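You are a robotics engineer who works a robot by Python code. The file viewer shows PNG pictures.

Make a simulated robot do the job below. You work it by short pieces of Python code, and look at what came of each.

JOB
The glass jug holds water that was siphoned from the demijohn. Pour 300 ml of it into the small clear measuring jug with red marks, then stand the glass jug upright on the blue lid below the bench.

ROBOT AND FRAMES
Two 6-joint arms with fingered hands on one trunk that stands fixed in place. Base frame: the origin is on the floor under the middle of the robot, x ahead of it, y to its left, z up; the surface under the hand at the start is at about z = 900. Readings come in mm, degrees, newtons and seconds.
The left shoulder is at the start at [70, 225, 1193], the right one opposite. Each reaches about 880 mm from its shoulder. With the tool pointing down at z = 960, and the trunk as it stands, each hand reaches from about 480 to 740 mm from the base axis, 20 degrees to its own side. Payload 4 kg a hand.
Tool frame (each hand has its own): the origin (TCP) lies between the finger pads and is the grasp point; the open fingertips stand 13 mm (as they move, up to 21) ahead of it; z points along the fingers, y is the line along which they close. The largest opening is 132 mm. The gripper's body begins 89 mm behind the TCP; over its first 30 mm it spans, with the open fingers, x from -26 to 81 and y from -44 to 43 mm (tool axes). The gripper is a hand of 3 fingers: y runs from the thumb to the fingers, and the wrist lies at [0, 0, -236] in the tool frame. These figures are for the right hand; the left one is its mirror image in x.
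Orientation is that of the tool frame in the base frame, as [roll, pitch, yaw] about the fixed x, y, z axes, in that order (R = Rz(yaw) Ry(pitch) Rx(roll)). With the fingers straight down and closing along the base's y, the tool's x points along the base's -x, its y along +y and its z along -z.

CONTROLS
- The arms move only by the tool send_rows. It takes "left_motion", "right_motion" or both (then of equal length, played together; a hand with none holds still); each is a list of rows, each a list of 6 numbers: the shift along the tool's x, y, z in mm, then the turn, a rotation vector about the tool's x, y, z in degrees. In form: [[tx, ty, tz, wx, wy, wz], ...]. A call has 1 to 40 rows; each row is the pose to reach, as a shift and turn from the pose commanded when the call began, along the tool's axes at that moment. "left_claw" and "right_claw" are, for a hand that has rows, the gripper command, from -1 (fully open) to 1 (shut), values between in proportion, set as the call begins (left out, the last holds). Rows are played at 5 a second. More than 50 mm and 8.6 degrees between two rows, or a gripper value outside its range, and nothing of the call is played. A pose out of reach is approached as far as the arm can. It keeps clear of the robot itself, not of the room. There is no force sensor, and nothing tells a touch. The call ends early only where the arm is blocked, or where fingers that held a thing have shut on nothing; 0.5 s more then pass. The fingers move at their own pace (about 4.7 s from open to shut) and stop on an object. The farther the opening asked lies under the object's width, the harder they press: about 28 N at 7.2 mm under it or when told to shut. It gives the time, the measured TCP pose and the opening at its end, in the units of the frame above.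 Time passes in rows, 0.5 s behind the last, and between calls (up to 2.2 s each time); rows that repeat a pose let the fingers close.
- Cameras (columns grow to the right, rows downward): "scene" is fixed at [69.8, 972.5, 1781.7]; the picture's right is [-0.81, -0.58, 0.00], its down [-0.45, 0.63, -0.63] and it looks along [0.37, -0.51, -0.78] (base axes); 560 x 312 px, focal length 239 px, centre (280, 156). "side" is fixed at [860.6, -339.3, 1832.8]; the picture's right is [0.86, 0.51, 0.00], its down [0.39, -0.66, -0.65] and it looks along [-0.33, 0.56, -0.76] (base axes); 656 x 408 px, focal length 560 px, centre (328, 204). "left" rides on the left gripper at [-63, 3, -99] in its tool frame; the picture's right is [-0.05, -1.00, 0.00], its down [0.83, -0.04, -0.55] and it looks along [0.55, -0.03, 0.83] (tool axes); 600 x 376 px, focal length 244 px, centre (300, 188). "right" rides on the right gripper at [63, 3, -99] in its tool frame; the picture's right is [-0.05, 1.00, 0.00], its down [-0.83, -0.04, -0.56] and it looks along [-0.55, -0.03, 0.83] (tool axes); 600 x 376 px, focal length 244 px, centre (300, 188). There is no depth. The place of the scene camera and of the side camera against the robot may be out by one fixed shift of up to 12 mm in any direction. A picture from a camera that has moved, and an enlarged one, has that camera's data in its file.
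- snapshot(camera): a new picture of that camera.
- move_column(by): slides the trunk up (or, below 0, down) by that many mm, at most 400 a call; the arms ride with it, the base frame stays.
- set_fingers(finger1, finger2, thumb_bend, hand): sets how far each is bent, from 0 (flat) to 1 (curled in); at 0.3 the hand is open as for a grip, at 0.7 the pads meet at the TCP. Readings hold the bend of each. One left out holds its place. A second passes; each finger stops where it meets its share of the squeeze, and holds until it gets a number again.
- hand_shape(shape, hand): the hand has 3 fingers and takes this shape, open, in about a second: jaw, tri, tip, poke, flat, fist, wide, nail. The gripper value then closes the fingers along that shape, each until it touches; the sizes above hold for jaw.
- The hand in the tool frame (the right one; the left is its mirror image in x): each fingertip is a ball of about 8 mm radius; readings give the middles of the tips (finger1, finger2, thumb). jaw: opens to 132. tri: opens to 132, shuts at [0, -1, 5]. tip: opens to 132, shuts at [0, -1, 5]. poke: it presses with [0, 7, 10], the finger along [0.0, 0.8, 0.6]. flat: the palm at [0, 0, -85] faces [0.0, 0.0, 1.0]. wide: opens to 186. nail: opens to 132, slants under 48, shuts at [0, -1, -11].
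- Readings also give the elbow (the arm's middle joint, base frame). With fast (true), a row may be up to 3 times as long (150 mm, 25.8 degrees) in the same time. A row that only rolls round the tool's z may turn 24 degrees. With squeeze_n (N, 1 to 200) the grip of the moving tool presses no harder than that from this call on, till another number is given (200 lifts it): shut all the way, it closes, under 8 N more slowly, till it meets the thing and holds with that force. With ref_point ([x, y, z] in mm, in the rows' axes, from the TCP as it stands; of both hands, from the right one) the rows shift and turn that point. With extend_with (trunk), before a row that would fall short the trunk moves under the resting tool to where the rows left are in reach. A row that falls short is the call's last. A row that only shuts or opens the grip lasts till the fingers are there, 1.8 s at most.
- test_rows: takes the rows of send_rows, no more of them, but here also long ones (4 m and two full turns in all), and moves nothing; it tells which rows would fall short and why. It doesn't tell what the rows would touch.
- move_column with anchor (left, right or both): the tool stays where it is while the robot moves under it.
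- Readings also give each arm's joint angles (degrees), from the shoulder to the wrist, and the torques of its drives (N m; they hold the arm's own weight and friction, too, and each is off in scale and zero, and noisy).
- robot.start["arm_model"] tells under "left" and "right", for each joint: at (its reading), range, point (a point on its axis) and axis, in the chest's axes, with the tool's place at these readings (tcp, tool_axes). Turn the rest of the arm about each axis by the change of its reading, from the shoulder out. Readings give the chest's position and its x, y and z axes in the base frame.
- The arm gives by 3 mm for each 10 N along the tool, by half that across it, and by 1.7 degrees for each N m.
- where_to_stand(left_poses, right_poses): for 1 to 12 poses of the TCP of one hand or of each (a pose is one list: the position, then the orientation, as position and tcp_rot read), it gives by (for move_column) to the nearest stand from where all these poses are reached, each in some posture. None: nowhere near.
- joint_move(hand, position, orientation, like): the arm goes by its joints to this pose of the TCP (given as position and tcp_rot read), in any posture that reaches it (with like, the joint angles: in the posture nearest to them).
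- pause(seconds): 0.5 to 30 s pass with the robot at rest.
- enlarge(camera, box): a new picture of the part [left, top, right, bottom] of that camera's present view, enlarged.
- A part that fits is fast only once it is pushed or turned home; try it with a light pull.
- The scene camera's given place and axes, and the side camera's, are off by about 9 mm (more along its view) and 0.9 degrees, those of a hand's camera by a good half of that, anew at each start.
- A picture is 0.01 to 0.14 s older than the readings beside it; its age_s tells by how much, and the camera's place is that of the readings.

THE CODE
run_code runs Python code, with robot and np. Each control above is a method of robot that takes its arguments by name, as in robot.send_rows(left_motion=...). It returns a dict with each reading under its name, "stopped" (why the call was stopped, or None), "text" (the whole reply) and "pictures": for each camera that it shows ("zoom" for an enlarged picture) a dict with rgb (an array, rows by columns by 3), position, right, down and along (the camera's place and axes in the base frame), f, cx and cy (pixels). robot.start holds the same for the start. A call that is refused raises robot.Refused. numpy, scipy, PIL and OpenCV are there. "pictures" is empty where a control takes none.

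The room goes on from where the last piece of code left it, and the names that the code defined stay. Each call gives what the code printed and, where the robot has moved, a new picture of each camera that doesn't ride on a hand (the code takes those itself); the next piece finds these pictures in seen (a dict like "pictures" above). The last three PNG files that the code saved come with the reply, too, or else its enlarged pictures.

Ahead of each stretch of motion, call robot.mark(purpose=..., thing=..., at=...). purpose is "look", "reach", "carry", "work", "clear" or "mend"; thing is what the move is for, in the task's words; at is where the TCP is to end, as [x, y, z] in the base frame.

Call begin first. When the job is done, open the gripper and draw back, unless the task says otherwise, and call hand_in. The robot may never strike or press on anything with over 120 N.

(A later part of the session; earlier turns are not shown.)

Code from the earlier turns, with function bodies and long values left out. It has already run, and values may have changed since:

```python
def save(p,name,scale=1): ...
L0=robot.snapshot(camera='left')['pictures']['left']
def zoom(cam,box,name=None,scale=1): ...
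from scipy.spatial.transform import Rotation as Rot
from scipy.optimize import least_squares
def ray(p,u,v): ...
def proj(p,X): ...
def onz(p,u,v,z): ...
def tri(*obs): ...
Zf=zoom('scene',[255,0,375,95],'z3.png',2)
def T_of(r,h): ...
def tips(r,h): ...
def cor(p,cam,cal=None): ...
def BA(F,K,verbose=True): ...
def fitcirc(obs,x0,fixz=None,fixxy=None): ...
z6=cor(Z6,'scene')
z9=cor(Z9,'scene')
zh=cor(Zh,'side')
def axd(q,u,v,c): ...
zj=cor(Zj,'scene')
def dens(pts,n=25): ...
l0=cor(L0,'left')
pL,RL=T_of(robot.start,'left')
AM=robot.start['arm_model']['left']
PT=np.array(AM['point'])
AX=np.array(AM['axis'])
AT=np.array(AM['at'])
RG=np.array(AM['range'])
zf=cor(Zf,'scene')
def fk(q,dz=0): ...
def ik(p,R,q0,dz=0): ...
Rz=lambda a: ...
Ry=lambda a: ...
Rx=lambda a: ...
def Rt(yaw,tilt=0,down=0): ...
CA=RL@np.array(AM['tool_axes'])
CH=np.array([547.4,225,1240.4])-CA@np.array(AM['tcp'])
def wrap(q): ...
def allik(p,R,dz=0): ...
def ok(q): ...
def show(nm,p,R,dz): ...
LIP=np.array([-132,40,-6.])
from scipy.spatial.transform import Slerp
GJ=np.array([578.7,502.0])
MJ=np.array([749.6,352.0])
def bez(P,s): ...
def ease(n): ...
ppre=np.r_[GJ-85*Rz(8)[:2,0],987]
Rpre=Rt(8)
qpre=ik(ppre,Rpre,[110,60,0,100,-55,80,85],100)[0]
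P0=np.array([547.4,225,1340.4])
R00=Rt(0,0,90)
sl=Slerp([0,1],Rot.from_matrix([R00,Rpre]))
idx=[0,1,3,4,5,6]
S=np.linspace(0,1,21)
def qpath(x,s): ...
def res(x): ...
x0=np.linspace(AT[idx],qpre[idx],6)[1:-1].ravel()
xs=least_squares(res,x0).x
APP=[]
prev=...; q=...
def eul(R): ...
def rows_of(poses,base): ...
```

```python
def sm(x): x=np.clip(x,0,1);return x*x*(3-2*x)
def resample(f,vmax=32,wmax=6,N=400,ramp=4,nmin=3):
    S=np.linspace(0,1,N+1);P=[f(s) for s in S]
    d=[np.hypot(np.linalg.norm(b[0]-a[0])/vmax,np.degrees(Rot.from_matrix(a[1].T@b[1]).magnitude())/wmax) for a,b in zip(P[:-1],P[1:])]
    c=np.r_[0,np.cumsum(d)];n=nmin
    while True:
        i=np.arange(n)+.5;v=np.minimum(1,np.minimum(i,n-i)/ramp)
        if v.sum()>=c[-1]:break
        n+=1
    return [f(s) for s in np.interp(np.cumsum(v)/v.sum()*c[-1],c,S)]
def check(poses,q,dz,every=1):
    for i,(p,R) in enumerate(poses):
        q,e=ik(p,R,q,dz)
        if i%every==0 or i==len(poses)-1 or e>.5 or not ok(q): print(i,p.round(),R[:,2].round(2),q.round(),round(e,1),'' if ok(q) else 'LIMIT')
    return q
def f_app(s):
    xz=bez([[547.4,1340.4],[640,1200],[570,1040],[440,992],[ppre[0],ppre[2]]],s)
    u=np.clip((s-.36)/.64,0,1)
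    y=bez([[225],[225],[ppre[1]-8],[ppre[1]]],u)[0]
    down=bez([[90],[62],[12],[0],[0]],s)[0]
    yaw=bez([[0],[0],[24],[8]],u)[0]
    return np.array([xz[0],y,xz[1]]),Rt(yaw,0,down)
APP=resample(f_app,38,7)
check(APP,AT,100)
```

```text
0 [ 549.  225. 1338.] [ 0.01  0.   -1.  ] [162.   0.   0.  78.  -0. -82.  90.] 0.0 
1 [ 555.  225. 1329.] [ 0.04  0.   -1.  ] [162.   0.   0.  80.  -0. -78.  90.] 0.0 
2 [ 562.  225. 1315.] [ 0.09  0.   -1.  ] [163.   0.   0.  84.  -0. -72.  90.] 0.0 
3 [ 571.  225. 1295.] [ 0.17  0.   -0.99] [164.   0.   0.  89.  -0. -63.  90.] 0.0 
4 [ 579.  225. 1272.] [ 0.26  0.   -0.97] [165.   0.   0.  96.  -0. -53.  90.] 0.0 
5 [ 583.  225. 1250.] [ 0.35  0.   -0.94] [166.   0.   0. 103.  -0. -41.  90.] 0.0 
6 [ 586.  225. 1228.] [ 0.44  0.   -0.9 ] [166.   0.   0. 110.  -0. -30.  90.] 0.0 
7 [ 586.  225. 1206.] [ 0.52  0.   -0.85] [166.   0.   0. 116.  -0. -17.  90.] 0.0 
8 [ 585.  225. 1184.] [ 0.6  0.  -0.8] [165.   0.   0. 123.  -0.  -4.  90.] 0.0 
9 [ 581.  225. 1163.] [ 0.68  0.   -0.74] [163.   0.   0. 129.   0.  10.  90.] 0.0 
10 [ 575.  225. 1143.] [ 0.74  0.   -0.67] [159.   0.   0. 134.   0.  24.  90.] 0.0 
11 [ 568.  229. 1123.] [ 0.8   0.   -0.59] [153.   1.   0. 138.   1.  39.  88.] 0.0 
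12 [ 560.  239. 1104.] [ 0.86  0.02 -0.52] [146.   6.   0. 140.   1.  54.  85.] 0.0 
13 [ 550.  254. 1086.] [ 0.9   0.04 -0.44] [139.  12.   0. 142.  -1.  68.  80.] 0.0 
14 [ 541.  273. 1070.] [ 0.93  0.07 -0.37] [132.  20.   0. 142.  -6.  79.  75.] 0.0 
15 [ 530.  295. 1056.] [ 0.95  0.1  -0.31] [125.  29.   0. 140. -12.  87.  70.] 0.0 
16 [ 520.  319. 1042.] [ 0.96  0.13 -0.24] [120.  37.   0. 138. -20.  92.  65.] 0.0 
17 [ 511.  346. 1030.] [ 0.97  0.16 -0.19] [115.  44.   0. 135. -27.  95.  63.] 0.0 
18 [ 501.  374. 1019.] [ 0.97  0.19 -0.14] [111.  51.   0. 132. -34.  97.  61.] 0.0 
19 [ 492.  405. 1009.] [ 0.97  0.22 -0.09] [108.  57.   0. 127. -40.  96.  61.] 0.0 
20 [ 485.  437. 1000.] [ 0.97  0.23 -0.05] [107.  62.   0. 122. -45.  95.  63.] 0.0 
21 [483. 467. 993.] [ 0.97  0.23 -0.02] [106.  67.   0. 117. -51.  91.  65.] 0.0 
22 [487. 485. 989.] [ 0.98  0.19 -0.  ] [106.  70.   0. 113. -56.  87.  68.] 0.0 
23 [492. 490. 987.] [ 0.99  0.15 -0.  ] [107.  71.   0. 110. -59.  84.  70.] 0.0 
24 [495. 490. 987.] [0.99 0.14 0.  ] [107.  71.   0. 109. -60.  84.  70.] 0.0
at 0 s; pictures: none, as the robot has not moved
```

```python
def f_app(s):
    xz=bez([[547.4,1340.4],[635,1190],[590,1010],[440,992],[ppre[0],ppre[2]]],s)
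    u=np.clip((s-.36)/.64,0,1)
    y=bez([[225],[225],[ppre[1]-8],[ppre[1]]],u)[0]
    down=bez([[90],[60],[10],[0],[0]],s)[0]
    yaw=bez([[0],[0],[24],[8]],u)[0]
    return np.array([xz[0],y,xz[1]]),Rt(yaw,0,down)
APP=resample(f_app,38,7)
check(APP,AT,100,2)
robot.mark(purpose='reach',thing='glass jug',at=[585,502,985])
r=robot.move_column(by=100);print(r['text'])
CMD=(P0.copy(),R00.copy())
print(robot.test_rows(left_motion=rows_of(APP,CMD))['text'])
```

```text
0 [ 549.  225. 1337.] [ 0.01  0.   -1.  ] [162.   0.   0.  78.  -0. -82.  90.] 0.0 
2 [ 561.  225. 1314.] [ 0.09  0.   -1.  ] [163.   0.   0.  84.  -0. -72.  90.] 0.0 
4 [ 577.  225. 1270.] [ 0.26  0.   -0.97] [165.   0.   0.  97.  -0. -52.  90.] 0.0 
6 [ 586.  225. 1224.] [ 0.43  0.   -0.9 ] [166.   0.   0. 110.  -0. -29.  90.] 0.0 
8 [ 588.  225. 1179.] [ 0.6  0.  -0.8] [164.   0.   0. 122.  -0.  -4.  90.] 0.0 
10 [ 581.  225. 1135.] [ 0.74  0.   -0.67] [157.   0.   0. 132.   0.  25.  90.] 0.0 
12 [ 568.  236. 1094.] [ 0.86  0.01 -0.52] [144.   4.   0. 138.   1.  54.  86.] 0.0 
14 [ 549.  269. 1060.] [ 0.93  0.06 -0.37] [129.  17.   0. 139.  -5.  79.  78.] 0.0 
16 [ 528.  315. 1033.] [ 0.96  0.12 -0.24] [117.  32.   0. 136. -17.  94.  70.] 0.0 
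18 [ 507.  371. 1012.] [ 0.97  0.19 -0.13] [109.  45.   0. 130. -31.  99.  65.] 0.0 
20 [488. 435. 996.] [ 0.97  0.23 -0.04] [105.  59.   0. 122. -43.  97.  65.] 0.0 
22 [487. 485. 988.] [ 0.98  0.19 -0.  ] [106.  70.   0. 113. -56.  88.  68.] 0.0 
24 [495. 490. 987.] [0.99 0.14 0.  ] [107.  71.   0. 109. -60.  84.  70.] 0.0 
time_s: 1.8
left_position: [546.8, 224.2, 1338.4]
left_tcp_rot: [180.0, -0.2, 180.0]
left_gripper_width: 131.8
left_shape: jaw
left_bend: [0.3, 0.3, 0.3]
left_fingertips: [[-12.5, 73.8, 5.2], [12.5, 73.9, 5.3], [-0.2, -74.7, 4.4]]
left_joint angles: [161.8, 0.0, 0.0, 78.0, 0.0, -83.0, 90.0]
left_joint torques: [11.84, -0.63, 0.05, -6.78, 0.1, 0.05, -0.01]
left_elbow: [198.3, 222.4, 1591.9]
right_position: [548.5, -224.2, 1339.6]
right_tcp_rot: [180.0, -0.2, 180.0]
right_gripper_width: 132.0
right_shape: jaw
right_bend: [0.3, 0.3, 0.3]
right_fingertips: [[12.4, 73.9, 5.2], [-11.7, 74.3, 4.9], [-0.1, -75.1, 4.6]]
right_joint angles: [161.8, 0.0, 0.0, 77.9, 0.0, -83.0, -90.0]
right_joint torques: [10.18, 0.64, 0.28, -6.55, 0.09, -0.14, -0.02]
right_elbow: [201.6, -223.3, 1591.6]
trunk travel left (down, up): [-826.0, 14.0]
chest position: [25.6, -0.9, 1291.8]
chest axes: [[0.9998, 0.0, -0.0195], [0.0, 1.0, 0.0], [0.0195, 0.0, 0.9998]]
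every row is in reach
left fingertips at the last pose, as now bent (base frame): [[487.0, 564.0, 998.0], [487.0, 564.0, 974.0], [507.0, 417.0, 986.0]]
at 2 s; pictures: scene, side
```

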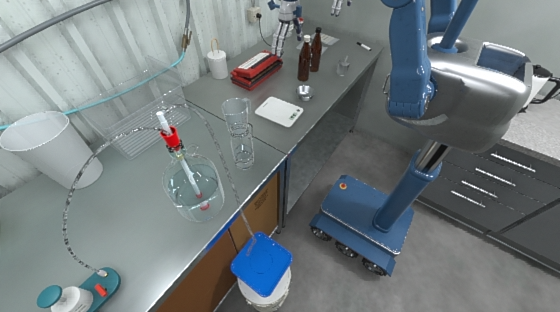

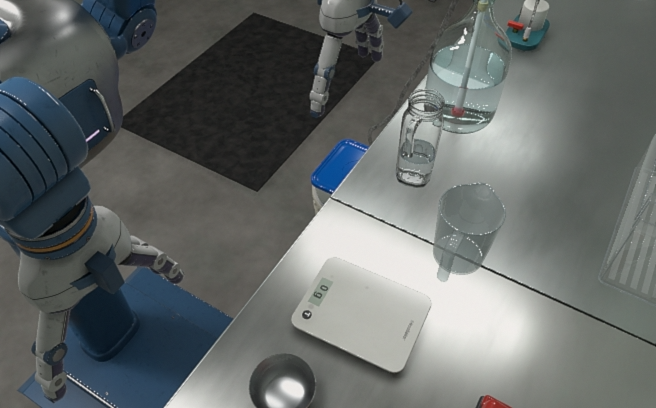

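```python
def brief(r):
    print('t',r['time_s'],'stopped',r['stopped'],'pos',r['left_position'],'w',r['left_gripper_width'],'q',r['left_joint angles'],'tq',r['left_joint torques'],'chest',r['chest position'])
    p,R=T_of(r,'left');print(' err',(p-CMD[0]).round(1),np.degrees(Rot.from_matrix(R@CMD[1].T).as_rotvec()).round(2),'bend',r['left_bend'])
def go(poses,**kw):
    global CMD,last
    r=robot.send_rows(left_motion=rows_of(poses,CMD),**kw);last=r
    CMD=(np.array(poses[-1][0],float),poses[-1][1].copy())
    brief(r)
    if r['stopped']: print(r['text'])
    return r
CMD=(np.array([547.4,224.8,1339.5]),R00.copy())
r=go(APP);print(r['text'])
L1=robot.snapshot(camera='left')['pictures']['left'];save(L1,'l.png',2);r1=r
```

```text
t 7.2 stopped None pos [494.7, 490.7, 984.9] w 131.8 q [106.8, 71.8, 0.0, 109.6, -60.0, 84.2, 70.4] tq [6.49, -2.89, -0.19, 0.16, -0.26, 0.91, -0.04] chest [25.2, -0.9, 1291.8]
 err [ 0.2  0.5 -2.1] [-0.23 -0.44  0.5 ] bend [0.3, 0.3, 0.3]
time_s: 7.2
left_position: [494.7, 490.7, 984.9]
left_tcp_rot: [-35.7, 89.5, -27.2]
left_gripper_width: 131.8
left_shape: jaw
left_bend: [0.3, 0.3, 0.3]
left_fingertips: [[-12.5, 73.8, 5.2], [12.5, 73.9, 5.3], [-0.2, -74.7, 4.4]]
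left_joint angles: [106.8, 71.8, 0.0, 109.6, -60.0, 84.2, 70.4]
left_joint torques: [6.49, -2.89, -0.19, 0.16, -0.26, 0.91, -0.04]
left_elbow: [176.6, 530.2, 1293.3]
right_position: [546.5, -224.5, 1340.6]
right_tcp_rot: [180.0, -0.2, 180.0]
right_gripper_width: 132.0
right_shape: jaw
right_bend: [0.3, 0.3, 0.3]
right_fingertips: [[12.4, 73.9, 5.2], [-11.7, 74.3, 4.9], [-0.1, -75.1, 4.6]]
right_joint angles: [161.8, 0.0, 0.0, 77.8, 0.0, -83.1, -90.0]
right_joint torques: [10.42, -0.11, 0.34, -6.13, 0.12, -0.04, -0.01]
right_elbow: [201.6, -223.3, 1591.6]
left joints allow a turn about the tool's z of: [240.0, -90.0]
trunk travel left (down, up): [-826.0, 14.0]
chest position: [25.2, -0.9, 1291.8]
chest axes: [[0.9998, -0.0001, -0.0191], [0.0001, 1.0, 0.0], [0.0191, 0.0, 0.9998]]
at 7 s; pictures: scene, side, l.png
```

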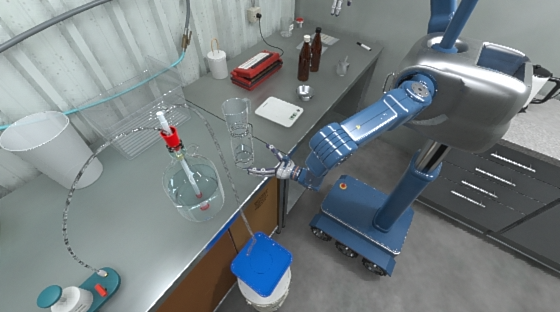

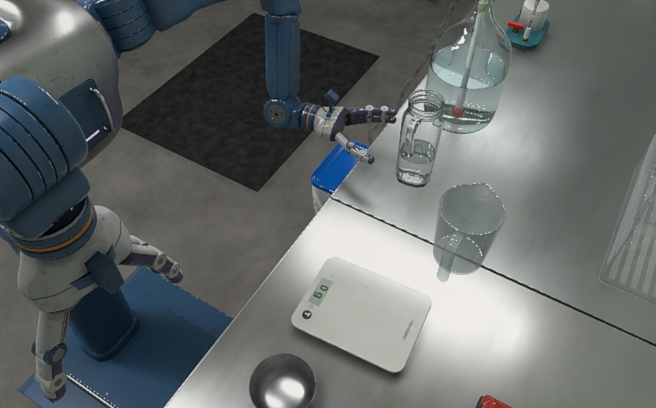

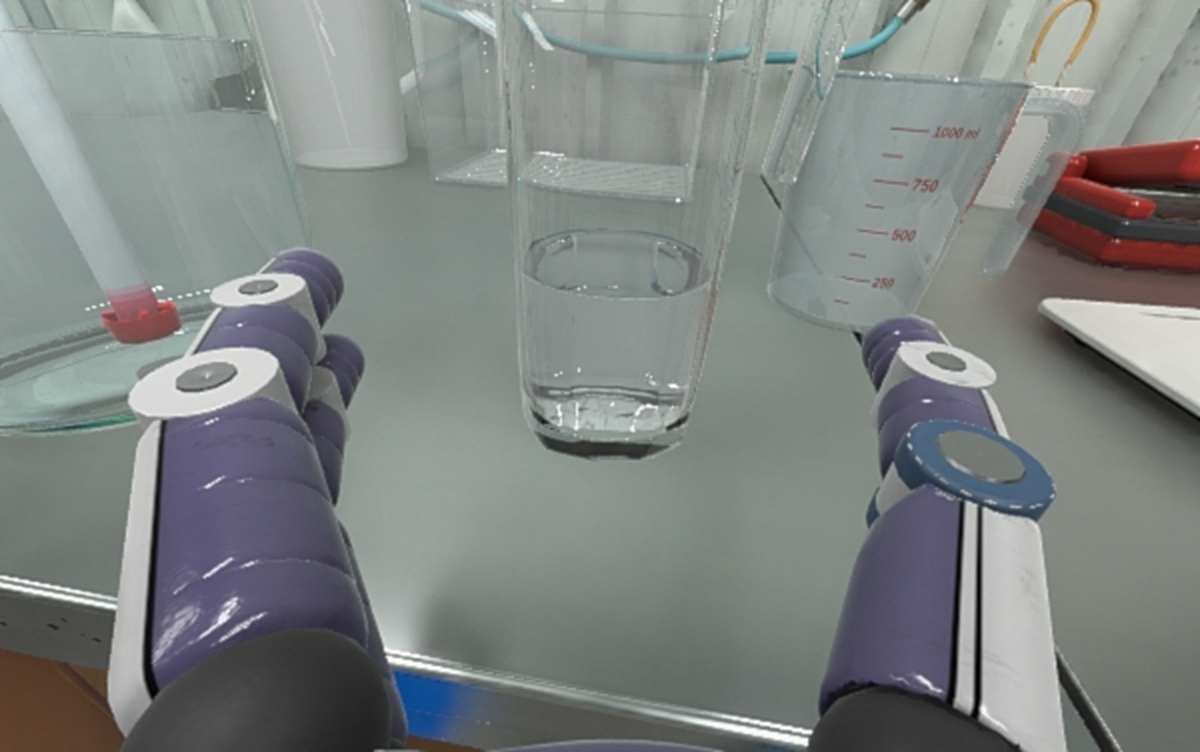

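```python
M1=zoom('left',[370,25,550,175],'z1.png',2)
G1=zoom('left',[240,70,410,240],'z2.png',2)
R1=robot.snapshot(camera='right')['pictures']['right']
M2=zoom('right',[520,120,600,240],'z3.png',2)
```

```text
left [370, 25, 550, 175] (376, 600, 3) 612.2 -101.1 408.6
left [240, 70, 410, 240] (376, 600, 3) 540.2 244.7 261.0
right [520, 120, 600, 240] (376, 600, 3) 765.3 -340.0 213.1
at 7 s; pictures: z1.png, z2.png, z3.png
```

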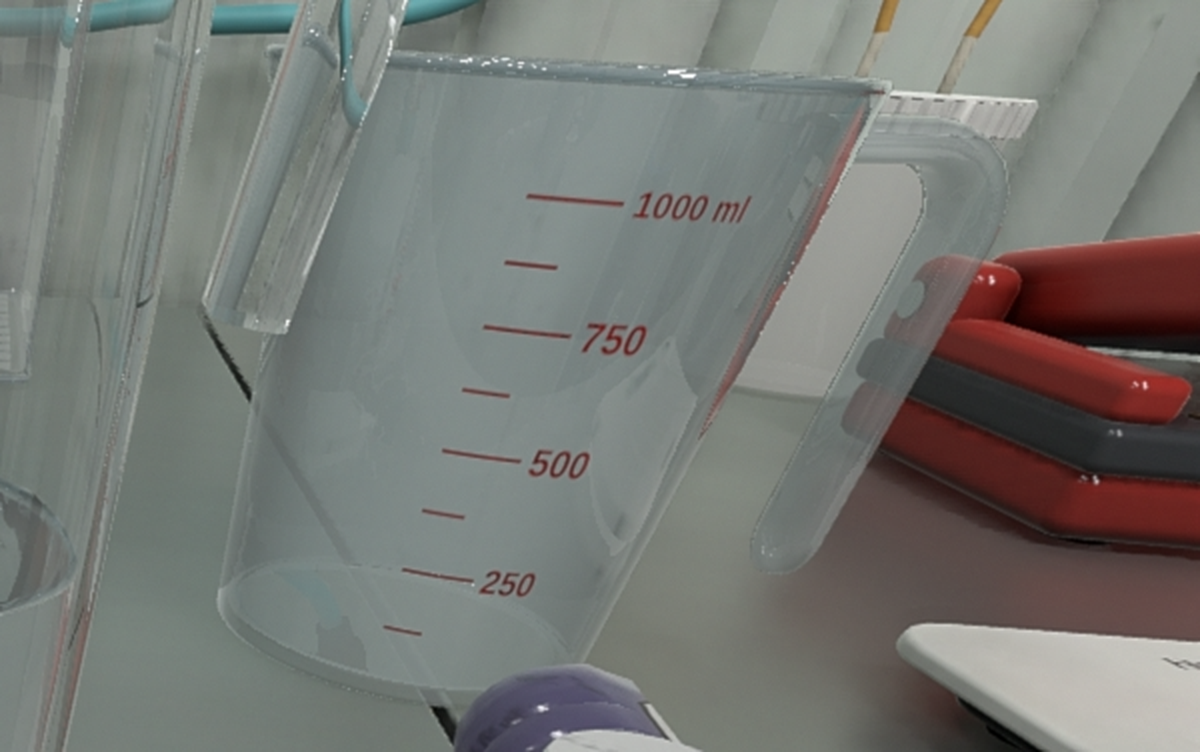

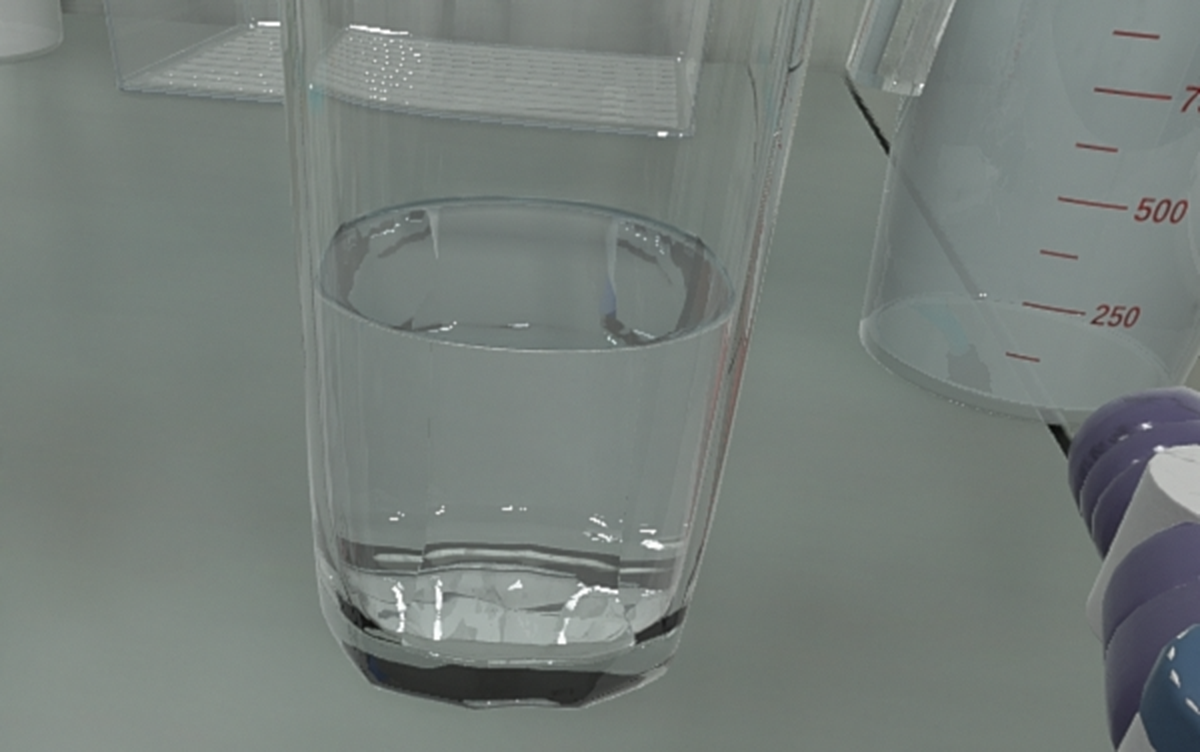

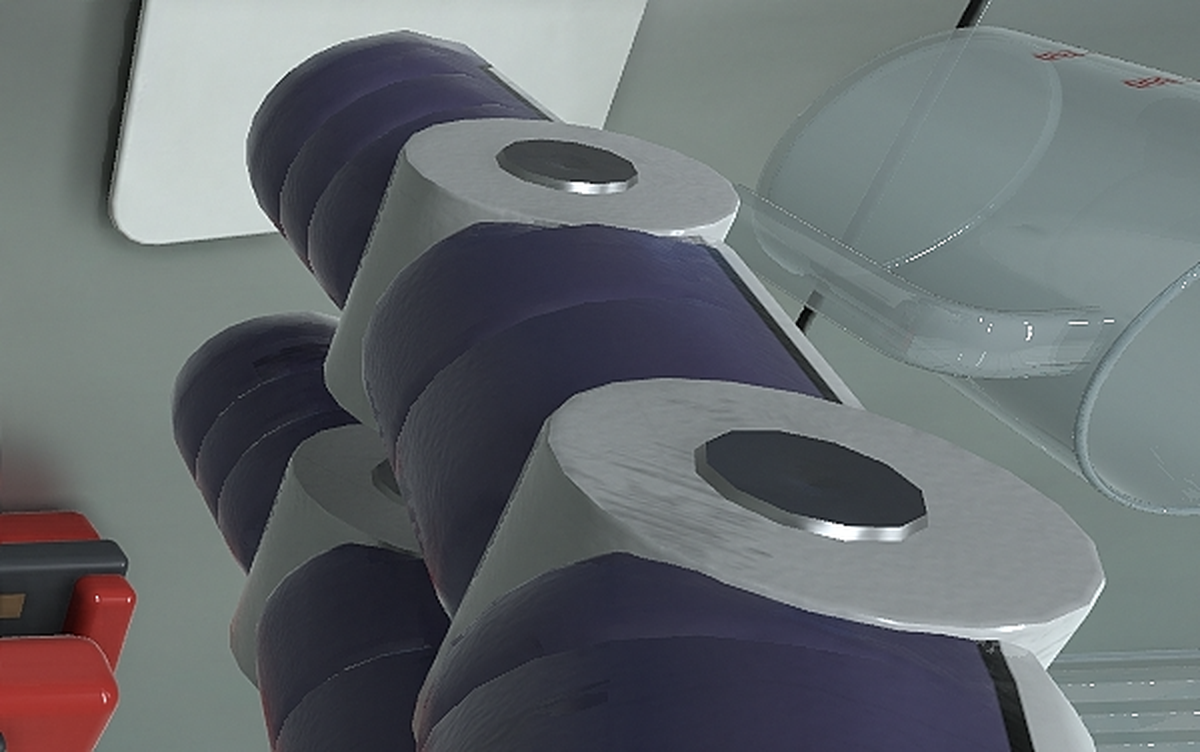

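```python
m1=cor(M1,'left');g1=cor(G1,'left')
def oncone(q,u,v,c,rf,far=False):
    o,d=ray(q,u/2,v/2);z=950
    for _ in range(10):
        rr=rf(z);a=d[:2]@d[:2];b=(o[:2]-c)@d[:2];cc=(o[:2]-c)@(o[:2]-c)-rr*rr
        t=(-b+(1 if far else -1)*np.sqrt(max(0,b*b-a*cc)))/a;P=o+t*d;z=P[2]
    return P
rout=lambda z:51.2+(z-900)*(59.3-51.2)/143
for ml,(u,v) in zip(range(1000,0,-125),[(575,200),(531,265),(527,332),(486,393),(481,456.5),(443,514),(438,576),(402,630.5)]):
    print(ml,oncone(m1,u,v,MJ,rout).round(1))
print('rim',oncone(m1,620,72,MJ,rout).round(1),'base',oncone(m1,380,694,MJ,rout).round(1))
for ml,(u,v) in [(1000,(624,303)),(875,(619,333)),(750,(629,353))]: print('scene',ml,oncone(z6,u,v,MJ,rout).round(1))
print(tri((m1,528/2,196/2),(z6,605/2,312/2)),tri((m1,623/2,204/2),(z6,644/2,292/2)),tri((m1,570/2,337/2),(z6,648/2,343/2)))
print('M sil',[axd(m1,u,v,MJ) for u,v in [(219,590),(250,410),(587,655),(700,440),(850,165)]])
print('G sil',[axd(g1,u,v,GJ) for u,v in [(282,30),(298,300),(315,560),(812,20),(755,300),(692,600)]])
print('water near',oncone(g1,540,350,GJ,lambda z:39).round(1),'far',oncone(g1,520,198,GJ,lambda z:39,True).round(1),[axd(g1,u,v,GJ) for u,v in [(318,280),(736,298)]])
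print('base near',oncone(g1,520,707,GJ,lambda z:37).round(1),'floor',oncone(g1,520,661,GJ,lambda z:38).round(1),oncone(g1,520,644,GJ,lambda z:37).round(1))
for u,v in [(848,78),(918,96)]:
    o,d=ray(g1,u/2,v/2);print('handle end',[(o+d*(x-o[0])/d[0]).round(1) for x in (571,587)])
S1=zoom('side',[300,80,460,195],'z1.png',2)
s1=cor(S1,'side');print((proj(s1,tips(r1,'left'))*2).round())
S2=zoom('scene',[220,125,310,190],'z2.png',2)
s2=cor(S2,'scene');print((proj(s2,tips(r1,'left'))*2).round())
```

```text
1000 [ 693.   364.9 1020.3]
875 [ 694.7  368.3 1007.4]
750 [694.5 364.4 994.1]
625 [696.1 367.8 980.4]
500 [696.  364.1 966.3]
375 [697.7 367.4 951.6]
250 [697.6 363.6 936.2]
125 [699.4 366.8 920.3]
rim [ 691.9  365.5 1043. ] base [700.4 366.4 901.5]
scene 1000 [ 693.   364.6 1019.4]
scene 875 [ 694.6  367.8 1006.2]
scene 750 [694.4 364.3 993.7]
(array([ 694.6,  373.5, 1020.4]), [0.2, 0.2]) (array([ 690.2,  356.6, 1020.5]), [0.0, 0.0]) (array([691.8, 356.4, 994.3]), [0.1, 0.1])
M sil [(-49.9, 902), (-53.8, 957), (50.4, 908), (53.7, 968), (58.1, 1028)]
G sil [(-40.3, 1015), (-39.9, 970), (-39.2, 913), (42.7, 1021), (42.4, 976), (41.5, 910)]
water near [540.6 493.8 977.5] far [617.4 507.  976.9] [(-36.3, 974), (39.1, 976)]
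base near [543.  492.3 902.5] floor [541.8 492.9 914.9] [542.7 493.3 918.1]
handle end [array([ 571. ,  452.9, 1013.9]), array([ 587. ,  450.4, 1011.1])]
handle end [array([ 571. ,  442.1, 1012.1]), array([ 587. ,  438.6, 1009.2])]
side [300, 80, 460, 195] (408, 656, 3) 1988.5 143.5 439.9
[[758. 238.]
 [752. 298.]
 [595. 573.]]
scene [220, 125, 310, 190] (312, 560, 3) 1146.1 352.0 148.8
[[410. 417.]
 [415. 452.]
 [585. 196.]]
at 7 s; pictures: z1.png, z2.png
```

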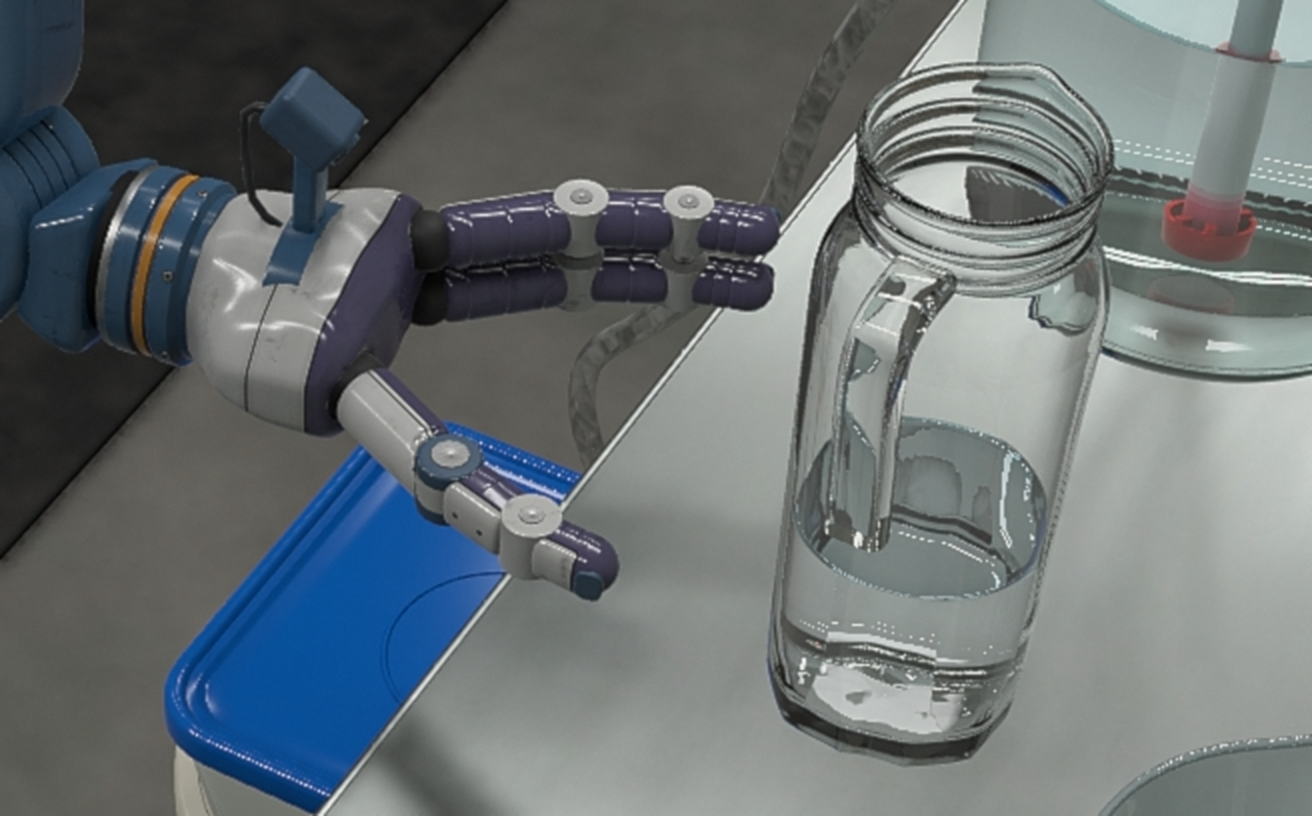

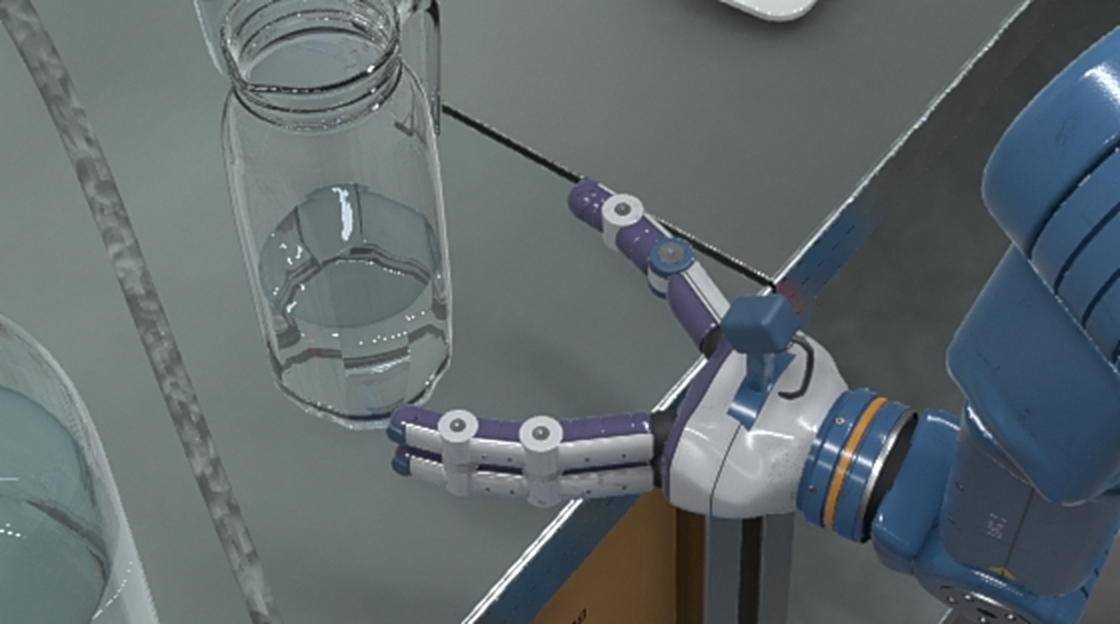

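```python
GJ=np.array([578.7,501.4])
def f_in(s):
    yaw=8*(1-s)+0.5*s;d=85*(1-s)-4*s
    return np.r_[GJ+[0,.6*(1-s)]-d*Rz(yaw)[:2,0],987-1*s],Rt(yaw)
robot.mark(purpose='reach',thing='glass jug',at=f_in(1)[0].round().tolist())
r=go(resample(f_in,22,4,ramp=3),left_claw=-0.62)
r=go([CMD]*2,left_claw=1);print(r['left_fingertips']);rg=r
L2=robot.snapshot(camera='left')['pictures']['left'];save(L2,'l.png',2)
S1=zoom('side',[330,80,470,195],'z1.png',2)
S2=zoom('scene',[215,120,290,180],'z2.png',2)
```

```text
t 9.8 stopped None pos [580.1, 500.9, 986.4] w 106.0 q [102.8, 56.4, 0.0, 94.1, -55.3, 80.8, 86.6] tq [9.74, -2.25, 0.27, -2.17, 0.01, 1.04, -0.01] chest [25.0, -0.2, 1291.7]
 err [-2.6 -0.5  0.4] [-0.09 -0.18 -0.2 ] bend [0.38, 0.38, 0.38]
t 12.0 stopped None pos [580.6, 500.8, 986.1] w 75.4 q [102.7, 56.3, 0.0, 94.1, -55.1, 80.9, 86.6] tq [9.28, -2.27, -0.05, -2.05, 0.27, 1.13, -0.01] chest [25.4, -0.3, 1291.7]
 err [-2.1 -0.6  0.1] [-0.16 -0.26 -0.1 ] bend [0.48, 0.48, 0.46]
[[-11.7, 44.9, 5.1], [12.2, 43.5, 5.4], [-0.6, -49.0, 4.3]]
side [330, 80, 470, 195] (408, 656, 3) 1988.5 72.6 439.9
scene [215, 120, 290, 180] (312, 560, 3) 1241.6 423.0 187.2
at 12 s; pictures: scene, side, l.png, z1.png, z2.png
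```

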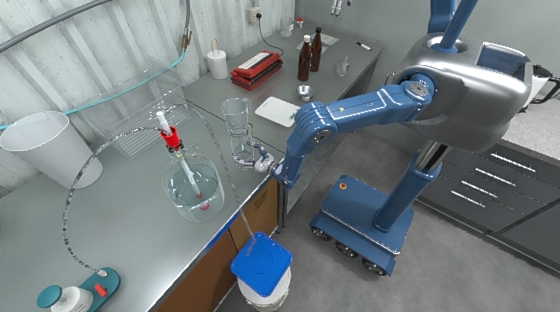

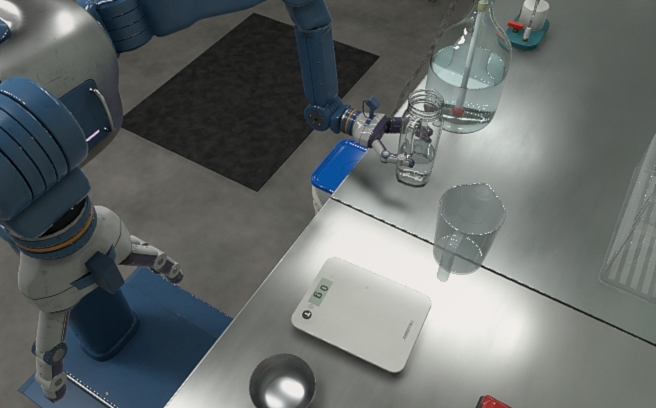

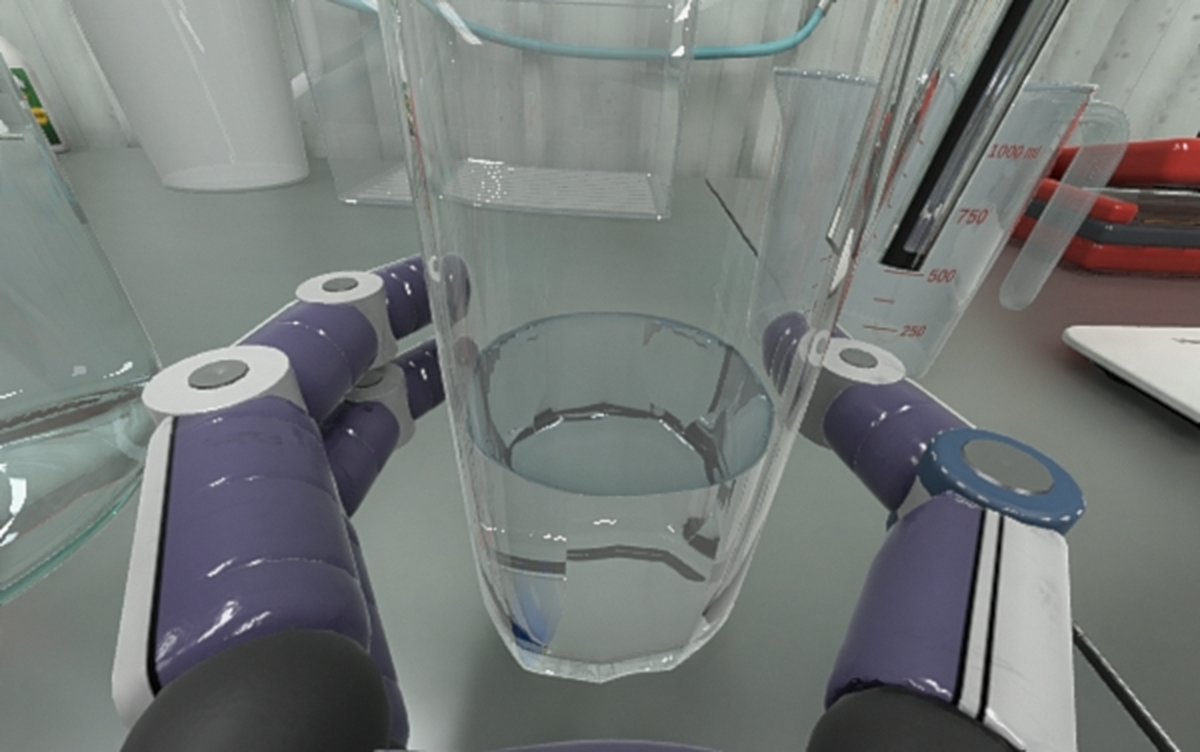

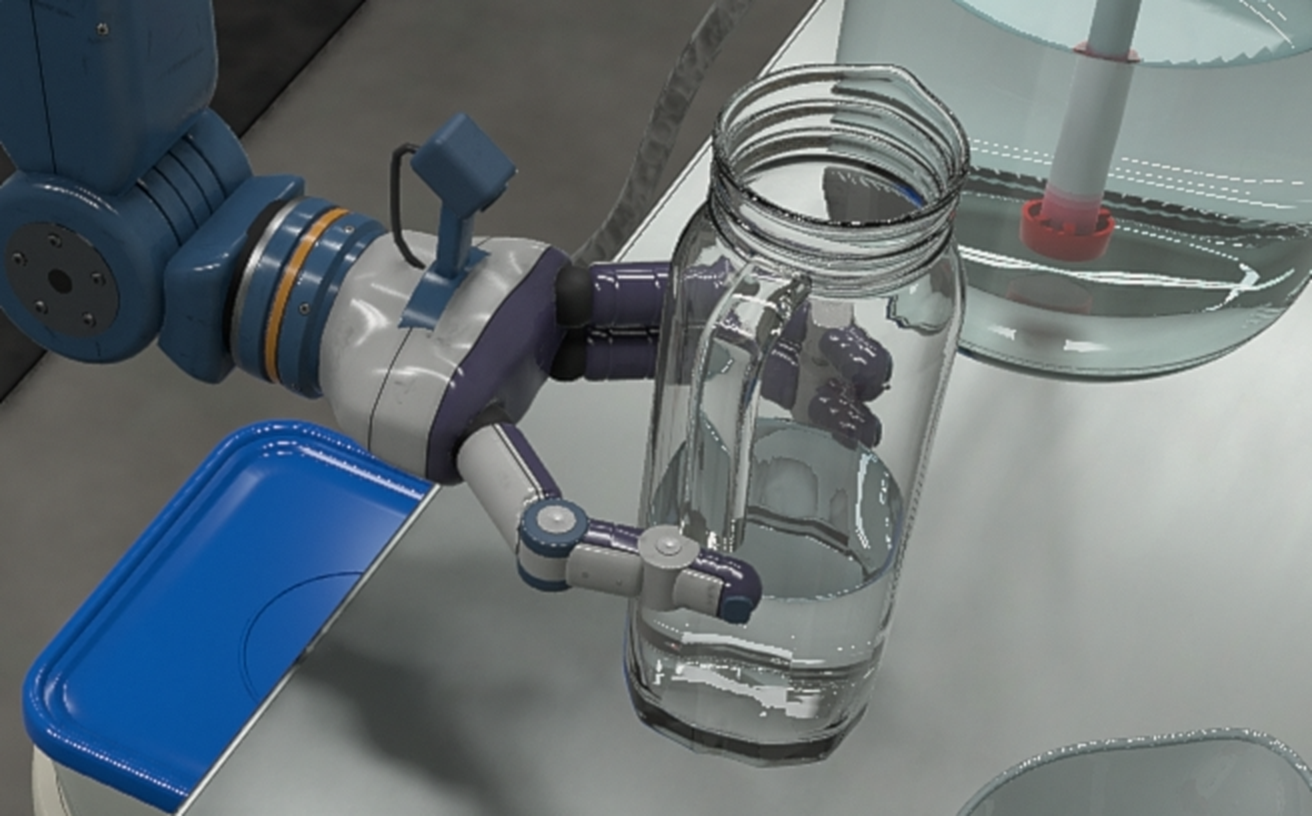

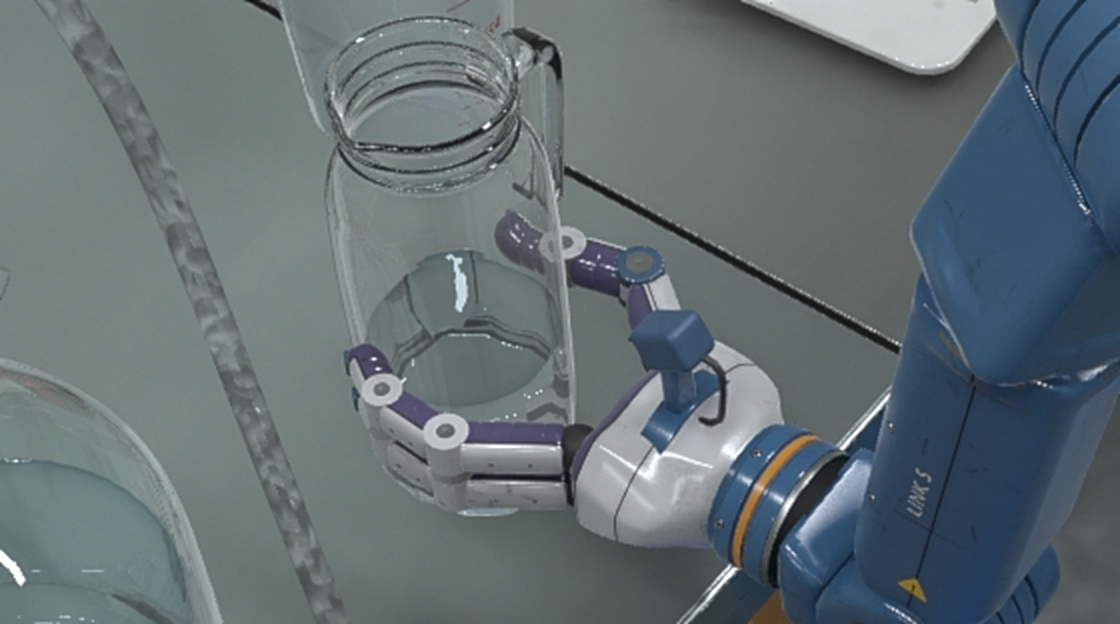

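```python
s1=cor(S1,'side');s2=cor(S2,'scene')
print('spout',tri((s1,897/2,69/2),(s2,349/2,146/2)))
robot.mark(purpose='carry',thing='glass jug',at=[585,490,1030])
pa=CMD[0].copy()
r=go(resample(lambda s:(bez([pa,pa+[0,0,28],[585,490,1030]],s),Rt(0.5+2.5*s*s)),14,3,ramp=3));print(r['left_fingertips']);r3=r
L3=robot.snapshot(camera='left')['pictures']['left'];save(L3,'l.png',2)
S1=zoom('side',[330,65,470,185],'z1.png',2)
S2=zoom('scene',[210,100,290,180],'z2.png',2)
```

```text
spout (array([ 577.9,  541.2, 1116.8]), [0.3, 0.3])
t 14.5 stopped None pos [583.9, 490.6, 1030.7] w 75.4 q [117.6, 66.6, 0.0, 103.7, -58.5, 70.6, 75.7] tq [12.04, -7.07, -0.03, -2.05, -0.52, 3.16, -0.04] chest [26.1, 1.5, 1291.9]
 err [-1.1  0.6  0.7] [-0.2  -0.34 -0.2 ] bend [0.48, 0.48, 0.46]
[[-11.7, 44.9, 5.1], [11.7, 45.6, 4.4], [-0.6, -49.0, 4.3]]
side [330, 65, 470, 185] (408, 656, 3) 1905.7 83.2 472.6
scene [210, 100, 290, 180] (312, 560, 3) 931.2 397.0 218.4
at 14 s; pictures: scene, side, l.png, z1.png, z2.png
```

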